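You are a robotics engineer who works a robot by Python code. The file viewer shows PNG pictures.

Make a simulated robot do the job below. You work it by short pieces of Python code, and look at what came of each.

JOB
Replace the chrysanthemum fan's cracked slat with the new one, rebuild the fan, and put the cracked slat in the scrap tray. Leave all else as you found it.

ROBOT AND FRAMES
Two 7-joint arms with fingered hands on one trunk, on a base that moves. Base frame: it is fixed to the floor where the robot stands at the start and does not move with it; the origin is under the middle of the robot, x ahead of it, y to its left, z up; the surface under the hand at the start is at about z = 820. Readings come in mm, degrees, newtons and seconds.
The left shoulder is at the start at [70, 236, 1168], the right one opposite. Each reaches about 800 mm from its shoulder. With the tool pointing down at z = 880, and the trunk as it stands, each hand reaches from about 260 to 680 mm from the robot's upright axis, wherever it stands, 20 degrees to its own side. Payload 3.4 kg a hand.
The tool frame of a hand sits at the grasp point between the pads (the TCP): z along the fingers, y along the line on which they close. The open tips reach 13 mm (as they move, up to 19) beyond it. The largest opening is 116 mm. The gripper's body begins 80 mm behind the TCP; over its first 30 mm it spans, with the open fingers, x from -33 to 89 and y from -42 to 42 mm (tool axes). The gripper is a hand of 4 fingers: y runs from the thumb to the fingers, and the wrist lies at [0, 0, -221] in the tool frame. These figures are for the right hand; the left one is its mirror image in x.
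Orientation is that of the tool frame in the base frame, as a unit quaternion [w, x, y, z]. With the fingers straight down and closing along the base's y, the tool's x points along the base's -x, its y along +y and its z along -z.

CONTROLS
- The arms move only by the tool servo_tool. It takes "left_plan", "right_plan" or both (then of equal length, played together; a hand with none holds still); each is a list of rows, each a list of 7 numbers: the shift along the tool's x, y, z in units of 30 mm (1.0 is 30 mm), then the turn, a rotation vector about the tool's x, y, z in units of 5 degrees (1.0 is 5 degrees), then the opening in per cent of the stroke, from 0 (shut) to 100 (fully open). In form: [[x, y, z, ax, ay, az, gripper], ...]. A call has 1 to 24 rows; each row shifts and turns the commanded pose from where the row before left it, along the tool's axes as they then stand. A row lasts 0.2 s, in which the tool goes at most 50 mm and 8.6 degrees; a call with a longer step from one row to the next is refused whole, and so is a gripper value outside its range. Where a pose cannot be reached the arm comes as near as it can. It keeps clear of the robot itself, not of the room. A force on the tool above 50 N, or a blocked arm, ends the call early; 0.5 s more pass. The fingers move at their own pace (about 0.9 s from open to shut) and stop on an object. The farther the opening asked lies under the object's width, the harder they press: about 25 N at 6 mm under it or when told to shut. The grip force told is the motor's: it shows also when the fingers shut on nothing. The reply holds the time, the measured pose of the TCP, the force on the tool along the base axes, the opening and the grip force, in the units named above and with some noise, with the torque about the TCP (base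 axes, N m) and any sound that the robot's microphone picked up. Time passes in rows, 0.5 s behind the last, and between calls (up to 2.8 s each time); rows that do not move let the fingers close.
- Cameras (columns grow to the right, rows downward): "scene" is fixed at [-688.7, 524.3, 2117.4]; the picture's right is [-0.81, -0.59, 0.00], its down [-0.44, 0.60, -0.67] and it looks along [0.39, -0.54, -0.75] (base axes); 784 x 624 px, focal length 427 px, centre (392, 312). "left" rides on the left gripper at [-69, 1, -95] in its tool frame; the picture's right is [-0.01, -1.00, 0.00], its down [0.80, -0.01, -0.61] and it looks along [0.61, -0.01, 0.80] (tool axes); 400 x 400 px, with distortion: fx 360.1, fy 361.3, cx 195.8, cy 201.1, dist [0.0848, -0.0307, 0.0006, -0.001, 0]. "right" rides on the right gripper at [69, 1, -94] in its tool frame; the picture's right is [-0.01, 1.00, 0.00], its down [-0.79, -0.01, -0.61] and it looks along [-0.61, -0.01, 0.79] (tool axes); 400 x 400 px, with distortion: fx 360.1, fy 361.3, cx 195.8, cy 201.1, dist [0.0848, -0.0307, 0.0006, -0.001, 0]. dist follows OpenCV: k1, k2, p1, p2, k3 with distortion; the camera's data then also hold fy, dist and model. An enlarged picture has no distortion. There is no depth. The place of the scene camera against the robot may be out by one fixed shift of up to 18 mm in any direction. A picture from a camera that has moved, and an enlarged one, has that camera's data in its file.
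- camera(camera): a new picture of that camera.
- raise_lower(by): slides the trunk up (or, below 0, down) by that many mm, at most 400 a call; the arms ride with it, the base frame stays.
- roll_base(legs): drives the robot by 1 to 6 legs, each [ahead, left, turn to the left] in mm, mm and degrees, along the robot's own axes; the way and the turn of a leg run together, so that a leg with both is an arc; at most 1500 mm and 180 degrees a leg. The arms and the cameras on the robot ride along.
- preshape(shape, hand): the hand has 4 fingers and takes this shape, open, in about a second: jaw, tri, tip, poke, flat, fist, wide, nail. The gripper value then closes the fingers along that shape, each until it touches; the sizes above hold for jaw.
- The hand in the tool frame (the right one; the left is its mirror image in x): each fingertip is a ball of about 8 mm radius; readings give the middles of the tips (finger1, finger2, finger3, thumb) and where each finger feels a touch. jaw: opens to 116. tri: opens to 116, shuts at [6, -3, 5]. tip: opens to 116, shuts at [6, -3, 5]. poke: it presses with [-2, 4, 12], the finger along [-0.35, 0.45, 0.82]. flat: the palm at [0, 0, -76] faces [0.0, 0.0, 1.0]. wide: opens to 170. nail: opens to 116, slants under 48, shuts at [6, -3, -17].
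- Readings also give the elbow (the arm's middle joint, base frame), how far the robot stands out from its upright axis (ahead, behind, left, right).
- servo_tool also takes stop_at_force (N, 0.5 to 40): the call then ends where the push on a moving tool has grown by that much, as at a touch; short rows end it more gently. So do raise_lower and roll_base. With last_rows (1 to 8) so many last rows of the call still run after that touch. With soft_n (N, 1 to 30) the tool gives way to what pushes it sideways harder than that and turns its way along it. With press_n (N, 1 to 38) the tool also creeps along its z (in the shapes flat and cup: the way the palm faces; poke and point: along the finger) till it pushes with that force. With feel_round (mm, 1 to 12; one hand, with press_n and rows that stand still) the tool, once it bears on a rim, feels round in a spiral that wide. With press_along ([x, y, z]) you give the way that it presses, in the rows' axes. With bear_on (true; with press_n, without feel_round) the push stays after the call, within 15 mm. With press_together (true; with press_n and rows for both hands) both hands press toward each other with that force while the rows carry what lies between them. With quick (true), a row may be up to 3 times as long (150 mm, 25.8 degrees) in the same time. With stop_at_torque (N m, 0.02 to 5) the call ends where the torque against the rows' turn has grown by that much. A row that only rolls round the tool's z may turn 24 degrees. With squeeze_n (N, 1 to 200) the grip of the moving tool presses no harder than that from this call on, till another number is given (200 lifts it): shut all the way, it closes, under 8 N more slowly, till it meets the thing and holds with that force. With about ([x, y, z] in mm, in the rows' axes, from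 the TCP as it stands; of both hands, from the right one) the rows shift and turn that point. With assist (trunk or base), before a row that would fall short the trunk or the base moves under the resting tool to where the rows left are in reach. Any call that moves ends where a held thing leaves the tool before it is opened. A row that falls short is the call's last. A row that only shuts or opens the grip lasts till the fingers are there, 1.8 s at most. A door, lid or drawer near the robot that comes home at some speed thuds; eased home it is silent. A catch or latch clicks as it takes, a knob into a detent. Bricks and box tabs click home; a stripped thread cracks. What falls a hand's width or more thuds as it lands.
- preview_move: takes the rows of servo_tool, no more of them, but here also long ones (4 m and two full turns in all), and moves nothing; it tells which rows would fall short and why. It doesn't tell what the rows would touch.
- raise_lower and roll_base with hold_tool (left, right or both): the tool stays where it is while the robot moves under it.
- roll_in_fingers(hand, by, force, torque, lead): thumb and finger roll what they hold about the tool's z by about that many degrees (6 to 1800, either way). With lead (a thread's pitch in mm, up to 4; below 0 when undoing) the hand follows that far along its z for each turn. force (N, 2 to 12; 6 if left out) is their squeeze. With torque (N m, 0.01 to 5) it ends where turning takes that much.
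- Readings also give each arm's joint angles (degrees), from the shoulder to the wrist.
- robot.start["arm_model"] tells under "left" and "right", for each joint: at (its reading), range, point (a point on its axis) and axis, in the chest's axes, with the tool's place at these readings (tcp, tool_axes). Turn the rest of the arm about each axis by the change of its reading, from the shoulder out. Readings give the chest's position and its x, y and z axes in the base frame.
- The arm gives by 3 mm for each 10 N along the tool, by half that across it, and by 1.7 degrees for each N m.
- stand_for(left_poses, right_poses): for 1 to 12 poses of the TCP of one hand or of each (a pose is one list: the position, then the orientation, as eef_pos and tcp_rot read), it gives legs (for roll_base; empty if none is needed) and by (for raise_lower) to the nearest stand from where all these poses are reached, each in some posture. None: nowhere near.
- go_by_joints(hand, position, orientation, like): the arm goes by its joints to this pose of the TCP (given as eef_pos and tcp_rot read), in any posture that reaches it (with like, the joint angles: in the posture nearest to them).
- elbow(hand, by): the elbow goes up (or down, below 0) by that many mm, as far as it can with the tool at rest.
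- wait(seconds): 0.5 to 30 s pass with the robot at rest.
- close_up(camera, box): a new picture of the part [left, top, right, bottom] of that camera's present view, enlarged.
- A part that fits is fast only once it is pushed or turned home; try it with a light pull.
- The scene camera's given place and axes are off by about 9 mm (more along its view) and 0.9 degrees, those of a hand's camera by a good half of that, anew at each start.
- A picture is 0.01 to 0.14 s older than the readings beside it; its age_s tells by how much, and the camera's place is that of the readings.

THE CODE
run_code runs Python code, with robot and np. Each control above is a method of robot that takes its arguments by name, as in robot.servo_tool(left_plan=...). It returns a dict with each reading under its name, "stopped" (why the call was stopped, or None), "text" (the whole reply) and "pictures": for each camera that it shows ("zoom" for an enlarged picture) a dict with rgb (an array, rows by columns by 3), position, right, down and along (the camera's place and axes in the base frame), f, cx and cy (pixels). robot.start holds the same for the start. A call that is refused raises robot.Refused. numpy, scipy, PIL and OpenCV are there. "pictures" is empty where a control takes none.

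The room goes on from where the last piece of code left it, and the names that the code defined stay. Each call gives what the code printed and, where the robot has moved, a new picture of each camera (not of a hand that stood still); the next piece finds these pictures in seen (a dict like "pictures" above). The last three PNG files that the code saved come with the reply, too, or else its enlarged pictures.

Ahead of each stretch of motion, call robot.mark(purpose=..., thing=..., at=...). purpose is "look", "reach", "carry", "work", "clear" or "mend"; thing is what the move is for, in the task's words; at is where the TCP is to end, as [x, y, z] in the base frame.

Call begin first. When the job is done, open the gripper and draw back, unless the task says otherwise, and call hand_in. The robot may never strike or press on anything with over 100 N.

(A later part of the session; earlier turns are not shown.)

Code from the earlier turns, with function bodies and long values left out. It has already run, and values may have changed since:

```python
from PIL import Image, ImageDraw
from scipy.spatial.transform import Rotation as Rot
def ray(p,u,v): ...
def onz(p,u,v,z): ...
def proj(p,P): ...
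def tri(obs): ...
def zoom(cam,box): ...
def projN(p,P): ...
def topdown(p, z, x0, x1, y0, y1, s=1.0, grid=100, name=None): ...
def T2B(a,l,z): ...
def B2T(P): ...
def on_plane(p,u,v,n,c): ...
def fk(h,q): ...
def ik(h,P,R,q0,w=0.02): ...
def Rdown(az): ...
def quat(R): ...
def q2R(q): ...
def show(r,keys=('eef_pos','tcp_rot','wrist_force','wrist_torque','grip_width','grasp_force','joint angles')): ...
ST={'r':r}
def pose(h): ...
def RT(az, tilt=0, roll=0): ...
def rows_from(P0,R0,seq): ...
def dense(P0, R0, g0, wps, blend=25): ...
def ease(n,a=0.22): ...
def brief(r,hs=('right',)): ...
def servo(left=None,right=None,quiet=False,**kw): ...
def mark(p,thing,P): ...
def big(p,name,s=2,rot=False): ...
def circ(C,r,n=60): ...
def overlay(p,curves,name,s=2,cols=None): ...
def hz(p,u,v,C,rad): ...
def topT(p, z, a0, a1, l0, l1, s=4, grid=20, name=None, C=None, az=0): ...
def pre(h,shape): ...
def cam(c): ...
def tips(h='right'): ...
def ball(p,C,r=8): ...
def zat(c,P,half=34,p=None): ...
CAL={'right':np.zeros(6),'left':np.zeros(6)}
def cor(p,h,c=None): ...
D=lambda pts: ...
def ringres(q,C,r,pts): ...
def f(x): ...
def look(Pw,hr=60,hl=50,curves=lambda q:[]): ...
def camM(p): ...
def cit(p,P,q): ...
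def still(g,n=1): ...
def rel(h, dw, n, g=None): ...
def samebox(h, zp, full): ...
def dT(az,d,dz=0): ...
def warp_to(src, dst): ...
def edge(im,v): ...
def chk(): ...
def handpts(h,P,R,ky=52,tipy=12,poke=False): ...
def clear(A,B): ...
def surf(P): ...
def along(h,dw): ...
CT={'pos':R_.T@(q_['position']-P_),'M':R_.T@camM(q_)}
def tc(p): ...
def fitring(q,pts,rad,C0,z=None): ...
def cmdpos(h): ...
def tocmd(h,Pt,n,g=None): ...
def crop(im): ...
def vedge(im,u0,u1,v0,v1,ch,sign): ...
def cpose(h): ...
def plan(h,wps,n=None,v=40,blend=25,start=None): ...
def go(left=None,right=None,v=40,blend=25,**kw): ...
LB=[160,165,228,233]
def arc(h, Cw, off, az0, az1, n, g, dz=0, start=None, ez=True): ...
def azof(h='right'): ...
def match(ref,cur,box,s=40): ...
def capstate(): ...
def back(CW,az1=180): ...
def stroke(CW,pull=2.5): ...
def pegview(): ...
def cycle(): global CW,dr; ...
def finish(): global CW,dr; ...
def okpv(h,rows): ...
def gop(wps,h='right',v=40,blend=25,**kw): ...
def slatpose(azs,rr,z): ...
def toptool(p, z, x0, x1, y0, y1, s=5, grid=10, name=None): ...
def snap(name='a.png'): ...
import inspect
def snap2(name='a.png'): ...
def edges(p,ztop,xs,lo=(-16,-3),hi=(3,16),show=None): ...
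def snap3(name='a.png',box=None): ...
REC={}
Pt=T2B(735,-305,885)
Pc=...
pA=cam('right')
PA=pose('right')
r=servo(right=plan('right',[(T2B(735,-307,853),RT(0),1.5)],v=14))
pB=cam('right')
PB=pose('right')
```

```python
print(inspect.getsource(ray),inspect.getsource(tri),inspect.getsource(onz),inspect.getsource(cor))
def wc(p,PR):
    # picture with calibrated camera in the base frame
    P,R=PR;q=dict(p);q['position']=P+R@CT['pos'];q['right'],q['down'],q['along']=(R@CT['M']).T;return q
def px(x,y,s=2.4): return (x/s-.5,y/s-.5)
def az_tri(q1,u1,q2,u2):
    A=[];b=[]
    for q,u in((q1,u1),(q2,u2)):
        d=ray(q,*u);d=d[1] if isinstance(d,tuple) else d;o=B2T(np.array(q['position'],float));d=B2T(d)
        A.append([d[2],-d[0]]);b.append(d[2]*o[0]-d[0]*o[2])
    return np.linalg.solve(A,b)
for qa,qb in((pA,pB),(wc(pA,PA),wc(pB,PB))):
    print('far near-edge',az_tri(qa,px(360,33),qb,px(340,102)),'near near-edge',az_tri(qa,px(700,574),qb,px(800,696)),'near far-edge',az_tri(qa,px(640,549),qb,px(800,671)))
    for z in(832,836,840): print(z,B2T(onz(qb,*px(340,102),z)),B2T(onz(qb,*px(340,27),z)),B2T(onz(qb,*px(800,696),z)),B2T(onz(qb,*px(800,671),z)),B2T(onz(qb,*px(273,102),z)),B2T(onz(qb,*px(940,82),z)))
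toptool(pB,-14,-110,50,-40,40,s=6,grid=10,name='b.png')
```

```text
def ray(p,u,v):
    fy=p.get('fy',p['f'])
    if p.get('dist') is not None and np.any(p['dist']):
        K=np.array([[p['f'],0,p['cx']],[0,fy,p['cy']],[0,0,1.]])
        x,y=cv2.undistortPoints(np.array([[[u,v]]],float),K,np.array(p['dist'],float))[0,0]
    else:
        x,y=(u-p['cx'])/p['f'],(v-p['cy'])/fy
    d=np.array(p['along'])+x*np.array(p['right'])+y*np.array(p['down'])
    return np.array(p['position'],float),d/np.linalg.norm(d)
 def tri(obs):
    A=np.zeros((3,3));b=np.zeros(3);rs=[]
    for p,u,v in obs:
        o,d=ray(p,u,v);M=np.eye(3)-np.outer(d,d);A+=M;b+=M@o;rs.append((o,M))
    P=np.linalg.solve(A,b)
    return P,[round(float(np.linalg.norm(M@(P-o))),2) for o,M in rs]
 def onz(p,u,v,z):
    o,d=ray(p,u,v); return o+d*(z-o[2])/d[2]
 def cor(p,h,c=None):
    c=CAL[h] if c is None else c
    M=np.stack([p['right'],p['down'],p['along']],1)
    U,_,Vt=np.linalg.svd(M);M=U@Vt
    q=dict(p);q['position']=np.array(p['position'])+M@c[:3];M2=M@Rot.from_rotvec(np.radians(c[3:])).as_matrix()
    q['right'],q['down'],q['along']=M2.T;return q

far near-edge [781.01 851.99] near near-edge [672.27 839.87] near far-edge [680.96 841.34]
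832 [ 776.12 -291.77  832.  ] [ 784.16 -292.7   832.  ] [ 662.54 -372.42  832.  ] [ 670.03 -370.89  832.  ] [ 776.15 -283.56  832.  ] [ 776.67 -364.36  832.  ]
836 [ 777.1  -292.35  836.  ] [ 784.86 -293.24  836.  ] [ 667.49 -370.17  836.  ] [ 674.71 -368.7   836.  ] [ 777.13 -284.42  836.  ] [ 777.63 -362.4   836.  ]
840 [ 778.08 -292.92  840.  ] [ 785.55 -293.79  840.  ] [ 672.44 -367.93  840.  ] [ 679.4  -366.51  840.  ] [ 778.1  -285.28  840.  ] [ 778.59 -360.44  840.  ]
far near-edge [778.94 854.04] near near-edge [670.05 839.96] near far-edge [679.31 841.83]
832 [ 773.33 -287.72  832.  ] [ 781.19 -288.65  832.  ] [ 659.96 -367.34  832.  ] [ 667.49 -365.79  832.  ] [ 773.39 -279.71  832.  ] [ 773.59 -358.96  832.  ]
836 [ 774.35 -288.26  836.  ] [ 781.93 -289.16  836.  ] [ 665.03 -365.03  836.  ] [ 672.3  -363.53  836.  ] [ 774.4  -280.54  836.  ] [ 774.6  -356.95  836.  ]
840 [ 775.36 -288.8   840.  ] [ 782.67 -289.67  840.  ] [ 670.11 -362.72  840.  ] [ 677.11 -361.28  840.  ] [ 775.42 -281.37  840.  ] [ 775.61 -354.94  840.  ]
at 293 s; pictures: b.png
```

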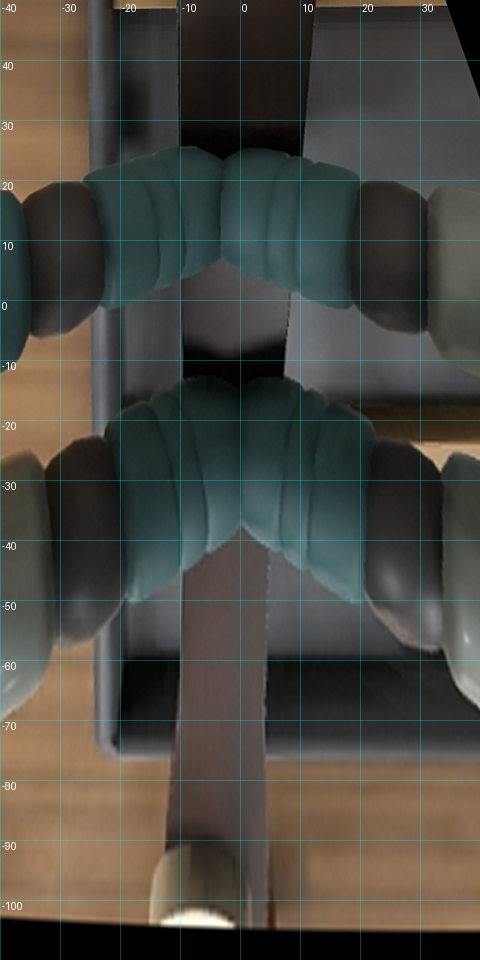

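```python
Pt=T2B(735,-307,831.3)
r=servo(right=tocmd('right',T2B(735,-307,836),2)+rel('right',[0,0,-4.7],3),stop_at_force=2)
p1=cam('right');print(B2T(cmdpos('right')))
mark('clear','top guard with washer',cmdpos('right'))
r=servo(right=[[0,0,0,0,0,0,g] for g in(5.,9.,15.)]+still(15,1))
p2=cam('right');P2=pose('right')
REC['guard'].update(rest=cmdpos('right'),prest=p2,Prest=P2)
Image.fromarray(np.hstack([np.array(big(p1,None,2.4)),np.array(big(p2,None,2.4))])).save('a.png')
toptool(p2,P2[0][2]-844.5,-110,50,-40,40,s=6,grid=10,name='b.png')
```

```text
right T [ 734.37 -308.12  831.7 ] az -0.3 zax [ 0.  0. -1.] F [-0.5, -0.3, 0.0] w 0.1 gf 4.8 q [84.1, 43.8, -101.9, 84.9, -93.1, 73.5, -48.2]
t 294.6 stopped: None ["right joints allow a turn about the tool's z of: [220.0, -120.0]"]
[ 735.09 -306.96  831.88]
right T [ 734.35 -308.22  831.9 ] az -0.3 zax [ 0.  0. -1.] F [-0.6, 0.6, 0.5] w 18.5 gf 0.2 q [84.1, 43.9, -101.9, 84.9, -93.1, 73.5, -48.2]
t 296.8 stopped: None ['right_touch: [[19.1, 19.8, -9.9], [-16.0, 21.1, -10.7], -, -]', "right joints allow a turn about the tool's z of: [220.0, -120.0]"]
at 297 s; pictures: scene, right, a.png, b.png
```

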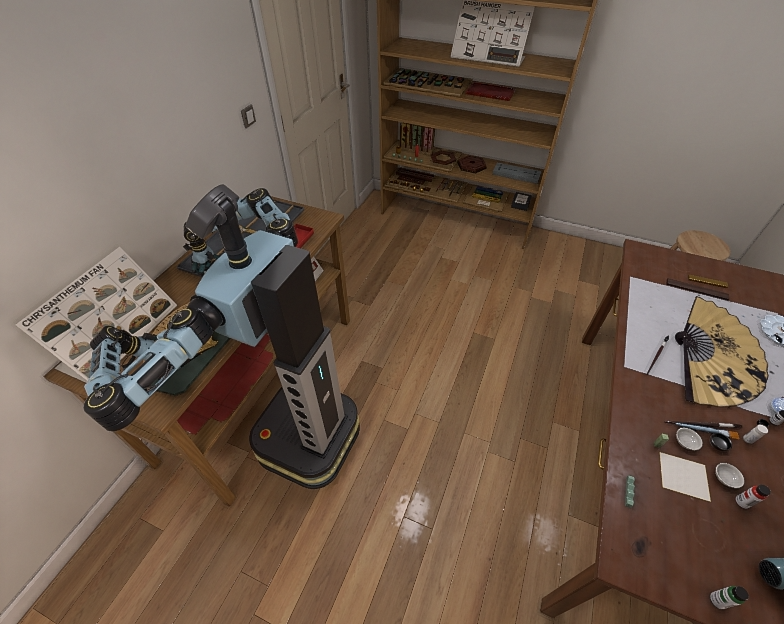

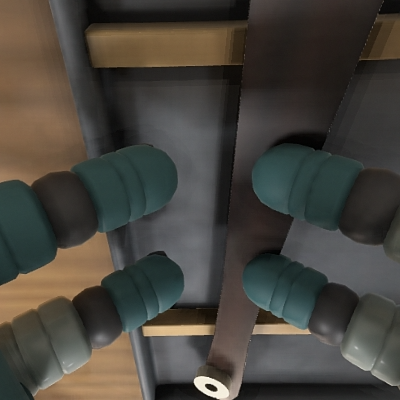

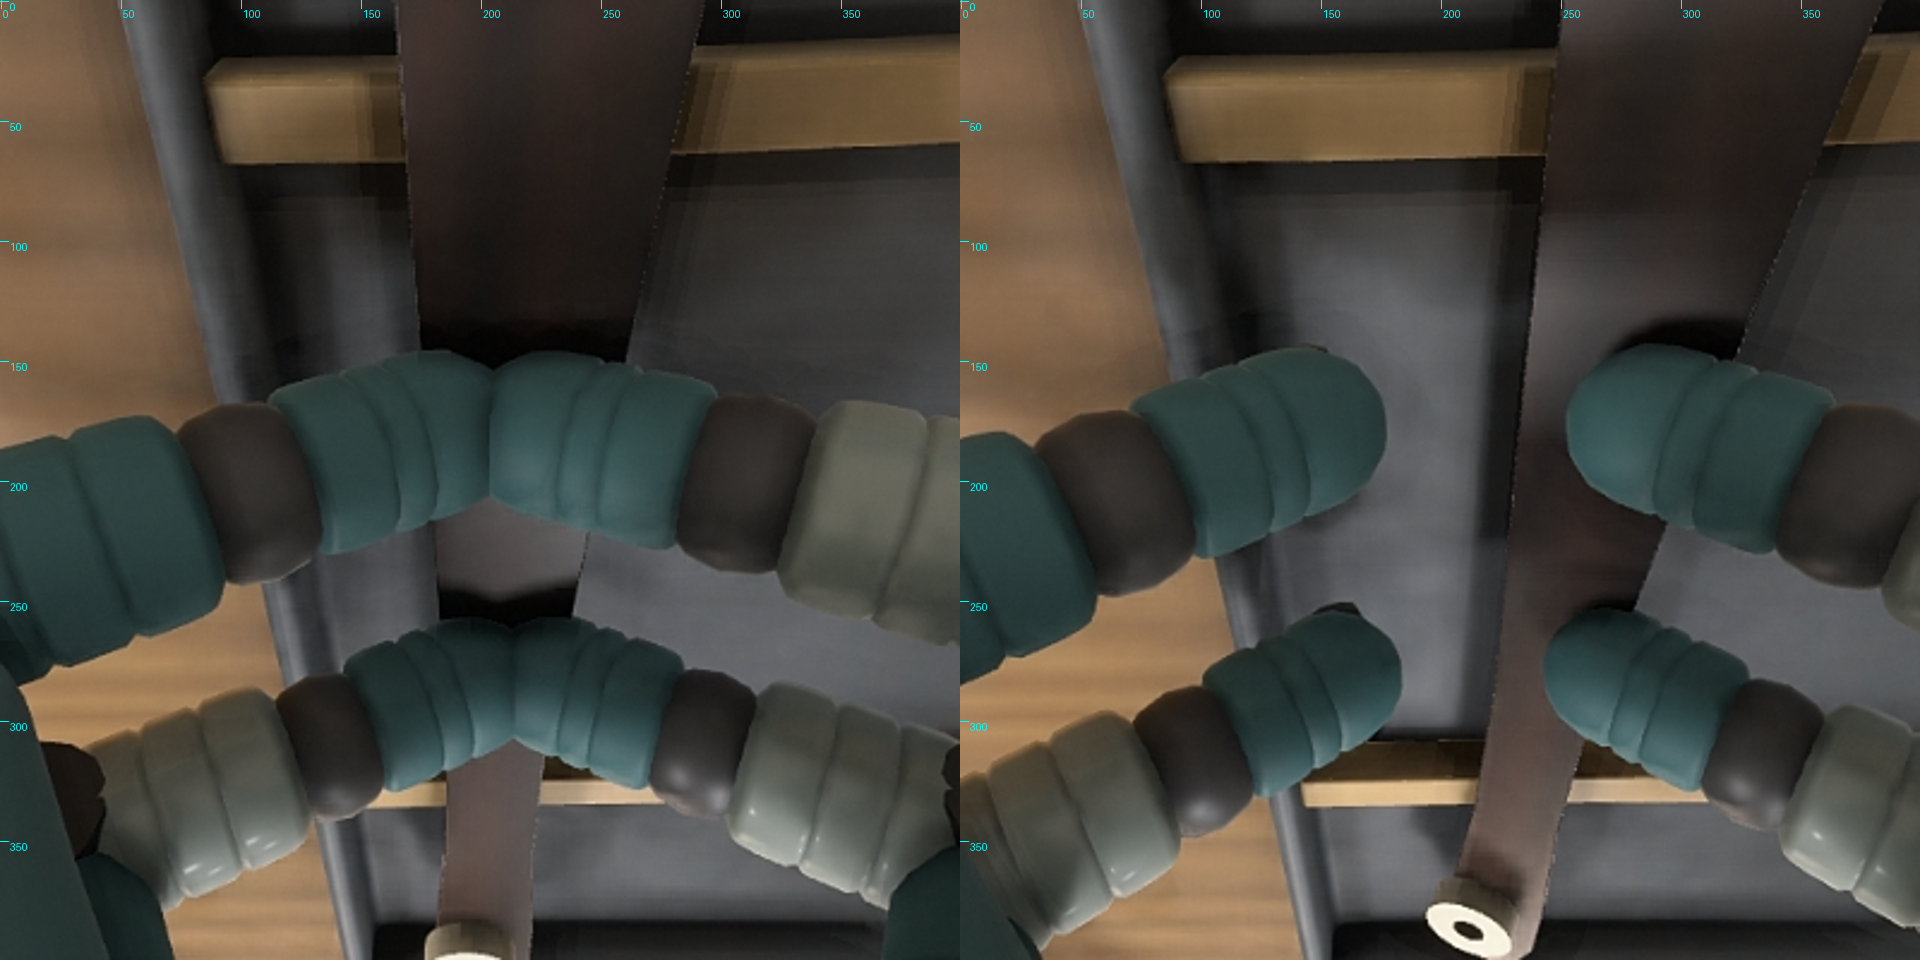

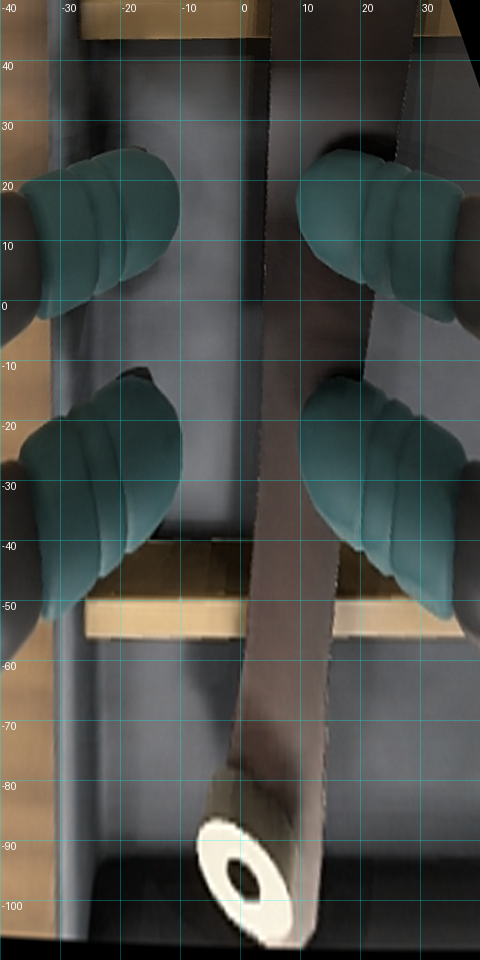

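```python
zs=[zoom('right',[180,335,245,400]),zoom('right',[215,230,315,330]),zoom('right',[220,110,350,240])]
Image.fromarray(np.hstack([z['rgb'] for z in zs])).resize((1950,650),Image.BICUBIC).save('a.png')
ps=cam('scene');u,v=proj(ps,T2B(735,-315,845));z=zoom('scene',[u-40,v-32,u+40,v+32]);Image.fromarray(z['rgb']).save('b.png')
print(ST['r']['right_fingertips'])
```

```text
[[19.1, 17.8, -17.0], [-18.7, 18.2, -18.3], [-19.9, -17.2, -16.7], [19.1, -16.5, -17.2]]
at 297 s; pictures: a.png, b.png
```

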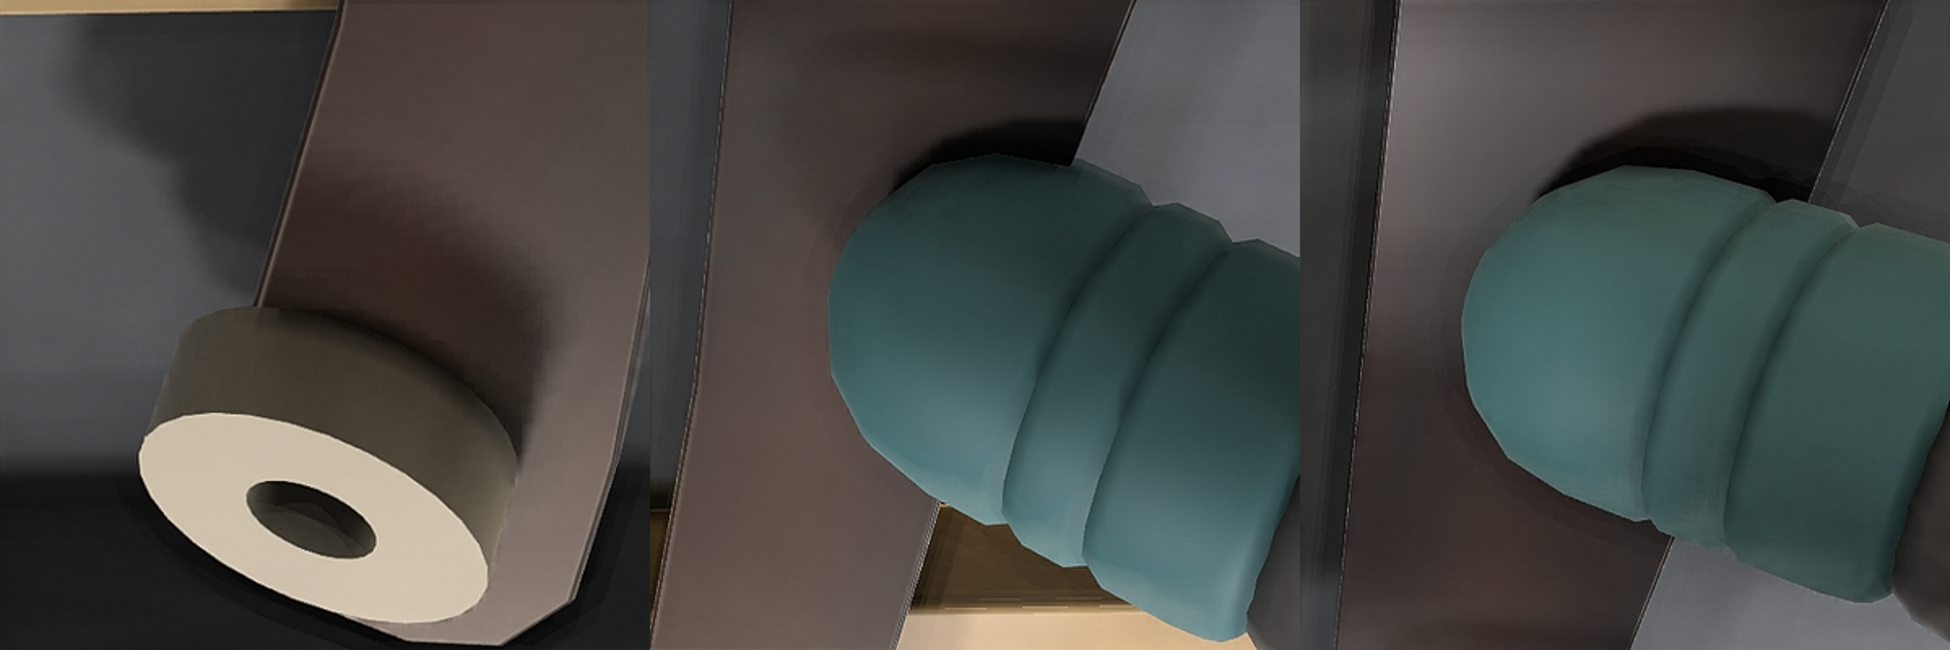

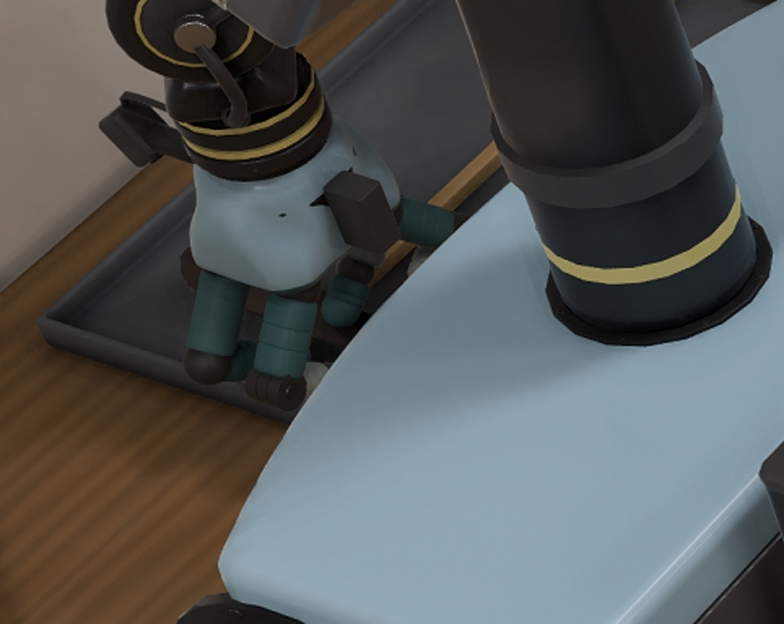

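```python
from scipy.optimize import least_squares
zW=zs[0];qW=tc(zW);S=650/zW['rgb'].shape[0]
outer=[(140,455),(150,428),(190,414),(250,416),(330,437),(400,472),(455,518),(485,565),(480,600),(440,620),(370,618),(290,594),(210,548),(160,500)]
inner=[(247,500),(275,481),(330,492),(374,530),(360,556),(310,552),(262,525)]
def fitring3(q,sets,C0,S):
    def res(x):
        n=Rot.from_euler('xy',x[3:5],degrees=True).apply([0,0,1.]);out=[]
        for pts,rad in sets:
            for u,v in pts:
                o,d=ray(q,u/S-.5,v/S-.5);X=o+d*((x[:3]-o)@n)/(d@n);out.append(np.linalg.norm(X-x[:3])-rad)
        return out
    best=[]
    for a0 in(-25,25):
        s=least_squares(res,[*C0,a0,0]);best.append((round(s.cost,3),s.x.round(1)))
    return best
print(fitring3(qW,[(outer,8.15),(inner,3)],[-85,0,-15],S))
q2=wc(p2,P2);qa=wc(pA,PA);qb=wc(pB,PB)
print('near rail near edge',az_tri(qa,px(700,574),q2,px(700,803)),az_tri(qb,px(800,696),q2,px(700,803)))
print('near rail far edge',az_tri(qa,px(640,549),q2,px(700,779)),az_tri(qb,px(800,671),q2,px(700,779)))
print('far rail',az_tri(qa,px(360,33),q2,px(340,161)))
print('corner',[ (B2T(t[0]),t[1]) for t in [tri([(qa,*px(321,33)),(qb,*px(273,102)),(q2,*px(222,162))]),tri([(qa,*px(382,578)),(q2,*px(346,806))])]])
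print('near rail base',az_tri(qb,px(800,641),q2,px(440,740)))
```

```text
[(np.float64(0.131), array([-97.3,   0.5, -12.3, -20.4,   0.6])), (np.float64(0.131), array([-97.3,   0.5, -12.3, -20.4,   0.6]))]
near rail near edge [669.05 838.92] [667.53 837.96]
near rail far edge [677.85 840.24] [675.63 838.77]
far rail [775.99 838.51]
corner [(array([ 776.63, -281.58,  842.25]), [0.12, 0.68, 0.61]), (array([ 668.92, -280.95,  838.4 ]), [0.24, 0.24])]
near rail base [669.79 826.44]
at 297 s; pictures: none, as the robot has not moved
```

```python
Pc=cmdpos('right');R=RT(0)
Pt=Pc+R@np.array([0,-0.5,0]);Pt[2]=830.6
mark('mend','top guard with washer',Pt)
r=servo(right=plan('right',[(Pt,RT(0,0,18),15)],n=7)+still(15,1))
print(r['right_fingertips'])
zs=[zoom('right',[150,320,230,400]),zoom('right',[200,215,330,345]),zoom('right',[200,90,370,260])]
Image.fromarray(np.hstack([z['rgb'] for z in zs])).resize((1950,650),Image.BICUBIC).save('a.png')
p3=cam('right');P3=pose('right');big(p3,'b.png',2.4)
```

```text
right T [ 734.85 -307.82  830.6 ] az 0.2 zax [-0.06  0.3  -0.95] F [-0.2, -1.3, 1.8] w 17.1 gf 0.0 q [77.7, 51.1, -94.8, 82.4, -79.4, 65.7, -63.9]
t 299.4 stopped: None ['right_touch: [[19.2, 19.5, -11.5], [-17.8, 18.6, -12.1], -, -]', "right joints allow a turn about the tool's z of: [240.0, -100.0]"]
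[[19.4, 16.9, -18.0], [-19.0, 16.5, -16.7], [-19.9, -17.2, -16.7], [19.1, -16.5, -17.2]]
at 300 s; pictures: scene, right, a.png, b.png
```

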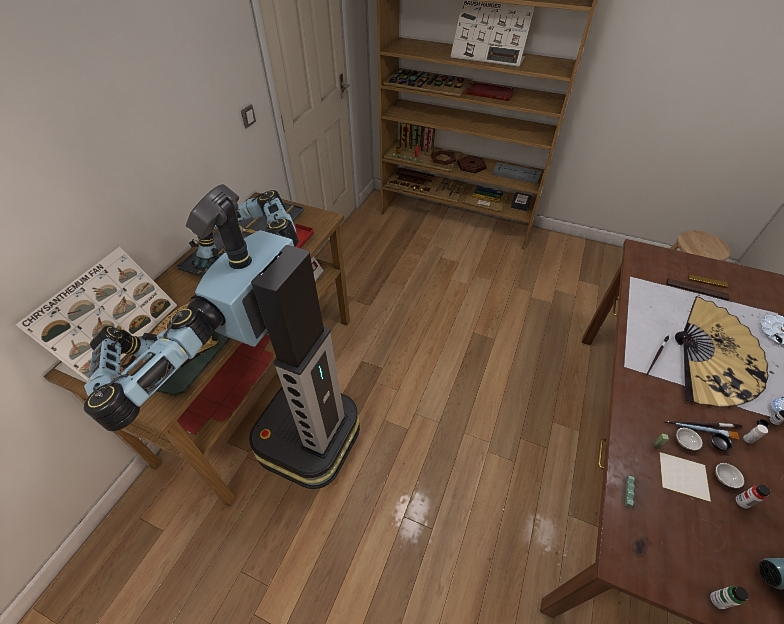

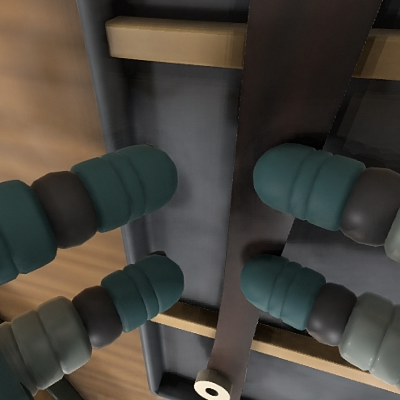

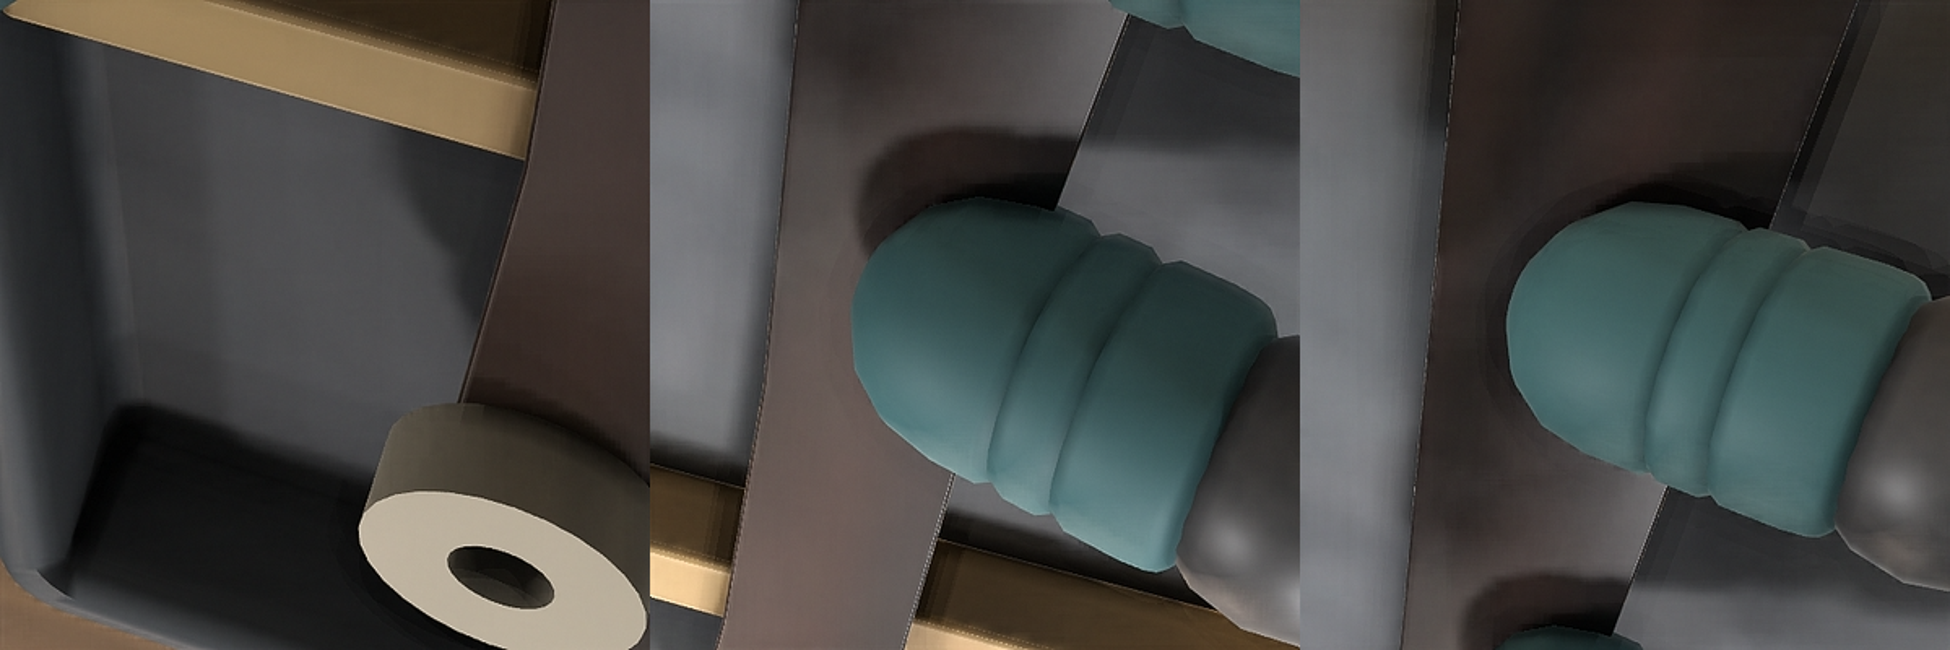

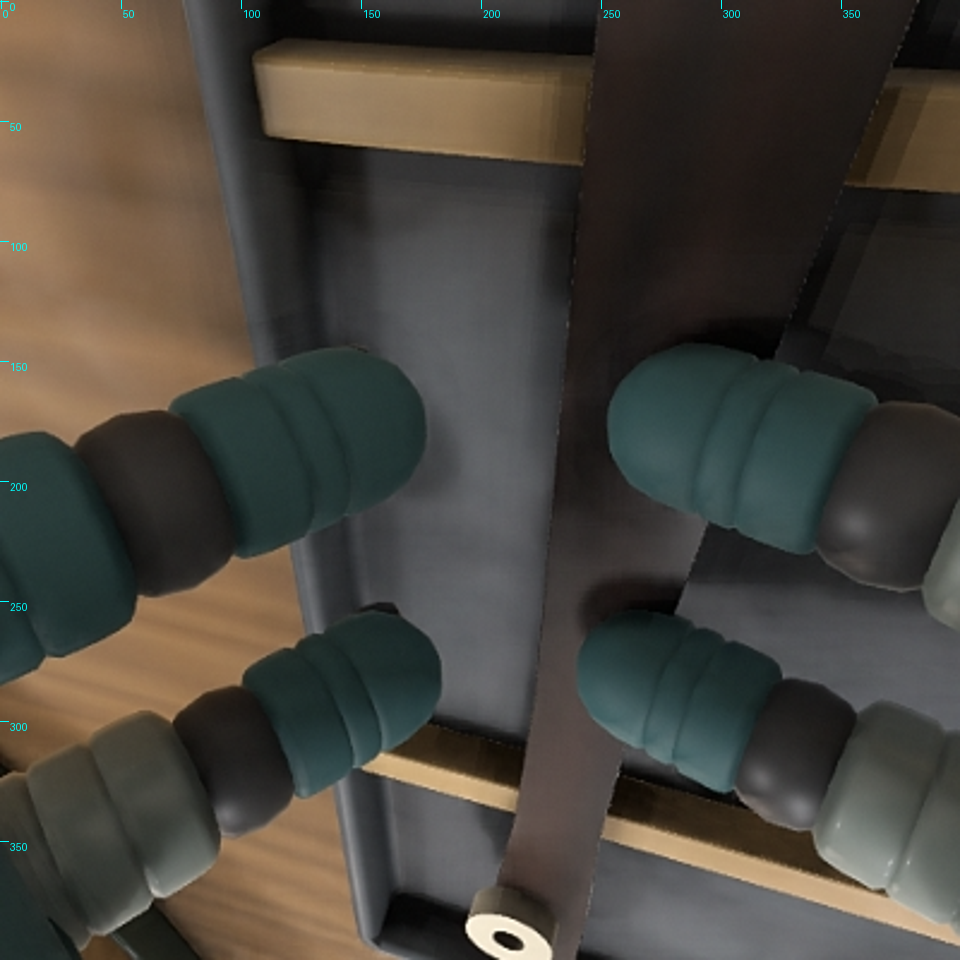

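```python
q3=wc(p3,P3)
print([(B2T(t[0]),t[1]) for t in [tri([(qa,*px(321,33)),(qb,*px(273,102)),(q2,*px(222,162)),(q3,*px(265,135))]),tri([(q2,*px(222,162)),(q3,*px(265,135))])]])
mark('clear','top guard with washer',cmdpos('right')+dT(-90,14))
r=servo(right=rel('right',dT(-90,13.5),12))
print(r['right_fingertips'])
p4=cam('right');P4=pose('right');big(p4,'b.png',2.4)
```

```text
[(array([ 774.32, -279.68,  832.55]), [0.76, 0.79, 1.04, 0.54]), (array([ 772.91, -277.33,  827.81]), [0.29, 0.29])]
right T [ 735.92 -321.38  829.  ] az 0.1 zax [-0.06  0.3  -0.95] F [-0.6, 0.7, 2.9] w 17.1 gf 0.0 q [77.3, 52.1, -94.4, 81.2, -78.8, 66.1, -66.1]
t 302.6 stopped: None ['right_touch: [[18.9, 16.6, -13.4], [-17.9, 15.1, -13.2], -, -]', "right joints allow a turn about the tool's z of: [240.0, -100.0]"]
[[18.9, 15.9, -18.4], [-18.6, 17.2, -16.6], [-19.9, -17.2, -16.7], [19.1, -16.5, -17.2]]
at 303 s; pictures: scene, right, b.png
```

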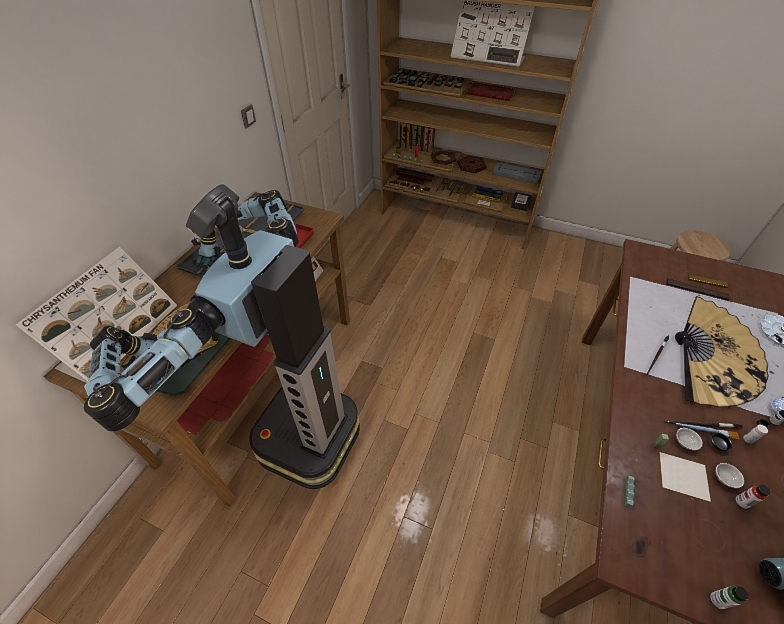

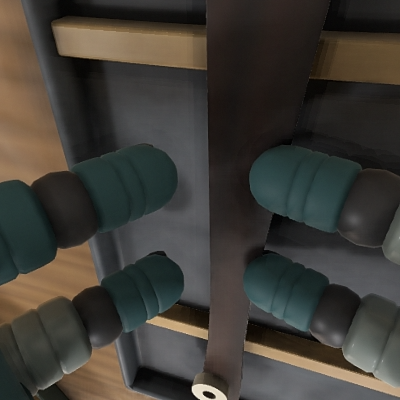

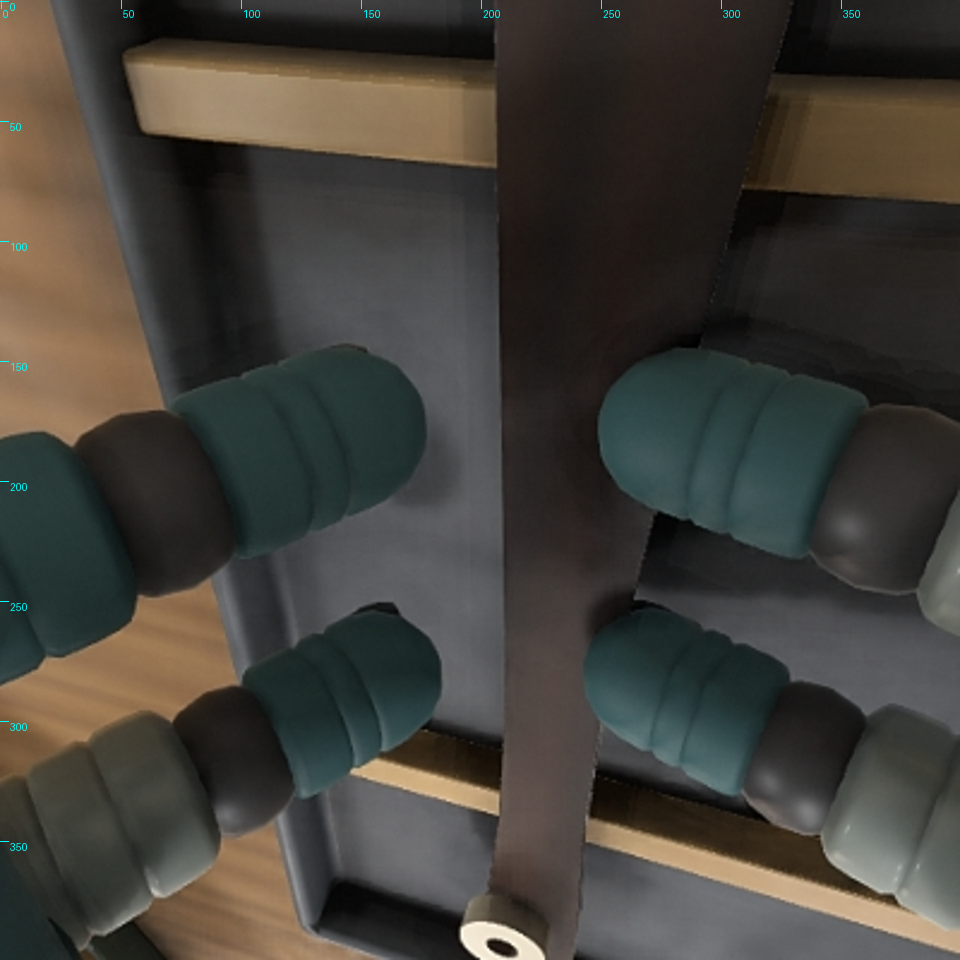

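```python
r=servo(right=rel('right',dT(-90,9,0.7),9))
print(r['right_fingertips'])
p5=cam('right');P5=pose('right');big(p5,'b.png',2.4)
```

```text
right T [ 735.81 -328.73  830.7 ] az 0.0 zax [-0.06  0.3  -0.95] F [-0.2, 0.1, 0.7] w 17.0 gf 0.0 q [77.3, 53.1, -94.1, 81.1, -78.4, 66.5, -67.4]
t 304.8 stopped: None ["right joints allow a turn about the tool's z of: [240.0, -100.0]"]
[[19.0, 16.8, -17.2], [-19.1, 17.4, -17.8], [-19.9, -17.2, -16.7], [19.1, -16.5, -17.2]]
at 305 s; pictures: scene, right, b.png
```

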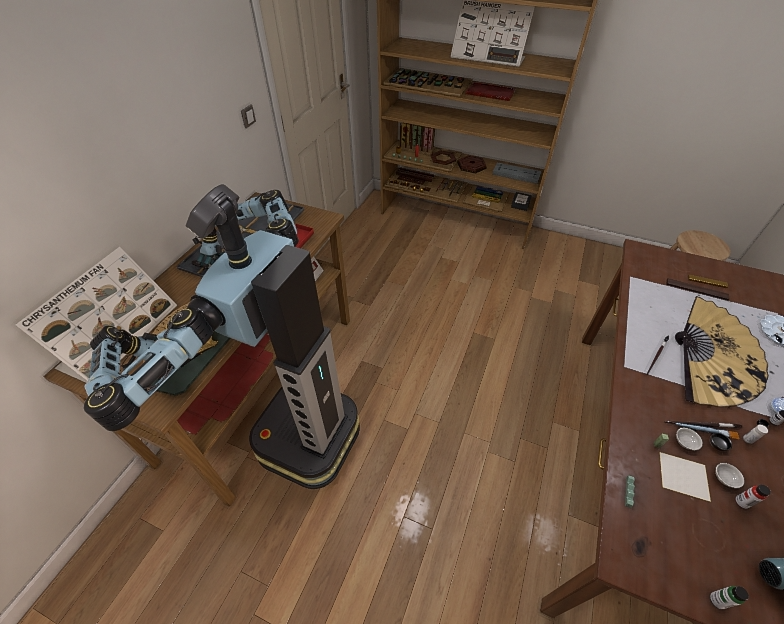

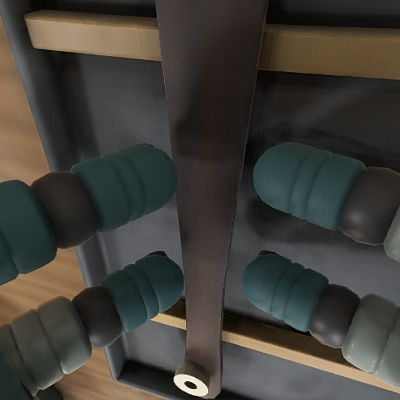

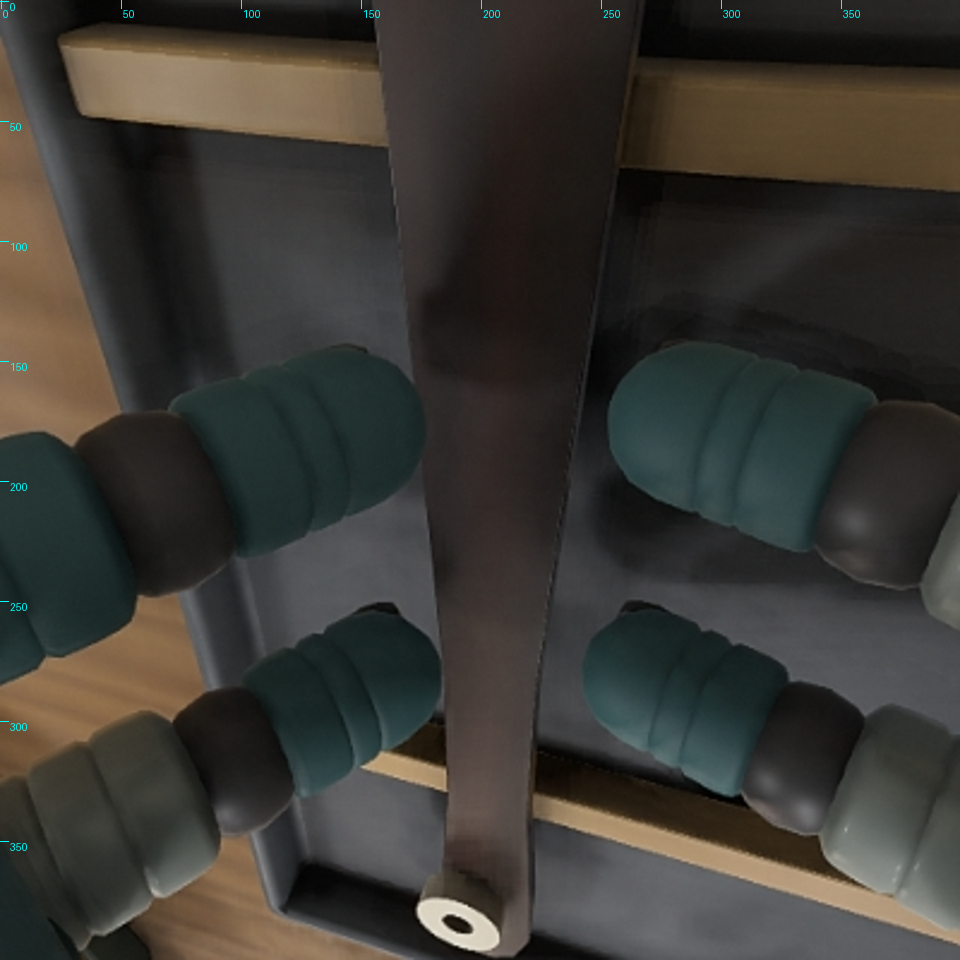

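```python
q4=wc(p4,P4);q5=wc(p5,P5)
obs=[(qa,*px(321,33)),(qb,*px(273,102)),(q2,*px(222,162)),(q3,*px(265,135)),(q4,*px(142,133)),(q5,*px(80,113))]
for sel in([0,1,2,3,4,5],[2,5],[2,4],[3,5],[0,5],[1,5]):
    t=tri([obs[i] for i in sel]);print(sel,B2T(t[0]),t[1])
obs2=[(pA,*px(321,33)),(pB,*px(273,102)),(p2,*px(222,162)),(p3,*px(265,135)),(p4,*px(142,133)),(p5,*px(80,113))]
t=tri(obs2);print(B2T(t[0]),t[1])
zW=zoom('right',[160,340,220,400]);big(zW,'a.png',2)
print(CT,CAL)
```

```text
[0, 1, 2, 3, 4, 5] [ 775.03 -279.92  833.59] [0.44, 1.21, 1.1, 0.73, 0.57, 1.43]
[2, 5] [ 775.33 -278.94  833.5 ] [0.89, 0.89]
[2, 4] [ 773.99 -278.1   830.59] [0.48, 0.48]
[3, 5] [ 777.89 -284.84  840.36] [0.56, 0.56]
[0, 5] [ 776.04 -280.47  835.  ] [0.68, 0.68]
[1, 5] [ 775.41 -280.24  834.91] [1.25, 1.25]
[ 776.64 -284.33  832.98] [1.15, 0.59, 1.26, 1.28, 1.36, 0.57]
{'pos': array([ 68.21,  -5.36, -90.21]), 'M': array([[-0.01, -0.79, -0.62],
       [ 1.  , -0.01,  0.  ],
       [-0.01, -0.62,  0.79]])} {'right': array([-5.29, -0.92,  3.93, -0.62,  0.29,  0.38]), 'left': array([-0.29,  1.59,  1.95,  0.06,  0.21,  0.01])}
at 305 s; pictures: a.png
```

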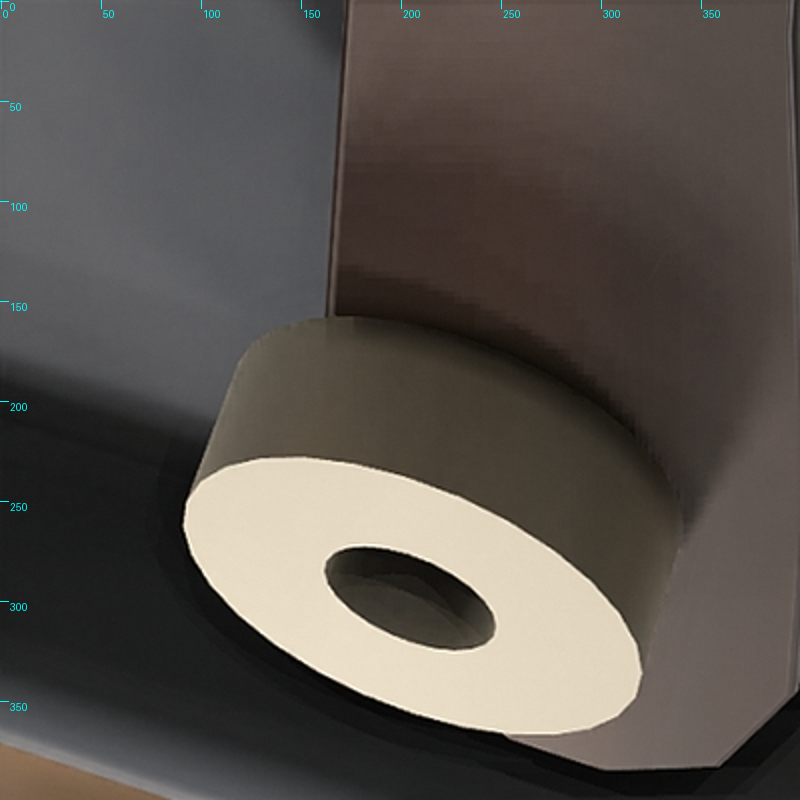

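```python
qW=wc(zW,P5)
outer=[(184,520),(200,482),(250,461),(310,457),(400,470),(480,502),(560,556),(620,620),(642,680),(620,717),(560,735),(480,728),(380,696),(290,645),(215,578)]
inner=[(325,572),(345,549),(390,547),(450,572),(495,625),(460,650),(400,638),(345,604)]
def res(x):
    out=[]
    for pts,rad in((outer,x[3]),(inner,x[4])):
        for u,v in pts: out.append(np.linalg.norm((onz(qW,u/2-.5,v/2-.5,x[2])-x[:3])[:2])-rad)
    return out+[(x[3]-8.15)*10]
s=least_squares(res,[*T2B(638,-322,843),8.15,3]);print(B2T(s.x[:3]),s.x[3:],s.cost)
REC['guard'].update(q5=q5,zW=qW)
Pc=cmdpos('right')
Pt,Rt=slatpose(-60,85,885)
mark('reach','slat 15',slatpose(-60,85,862)[0])
r=gop([(Pc+[0,0,20],RT(0,0,16),19),(T2B(690,-270,900),RT(-15),19),(Pt+[0,0,25],RT(-56),19),(Pt,Rt,19)],v=45,blend=30)
pr=cam('right');PR=pose('right')
toptool(pr,PR[0][2]-873.3,-125,50,-50,50,s=6,grid=10,name='b.png')
LM=[220,195,280,255];S=snap3()
```

```text
[ 638.   -324.03  843.38] [8.15 3.09] 0.3373123227984752
right T [499.01 -59.18 886.3 ] az -59.7 zax [-0. -0. -1.] F [-0.7, 0.4, 0.0] w 21.2 gf 0.0 q [86.2, 15.7, -99.2, 121.2, -98.4, 83.0, 75.5]
t 307.9 stopped: None ["right joints allow a turn about the tool's z of: [110.0, -240.0]"]
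at 308 s; pictures: scene, right, b.png, a.png
```

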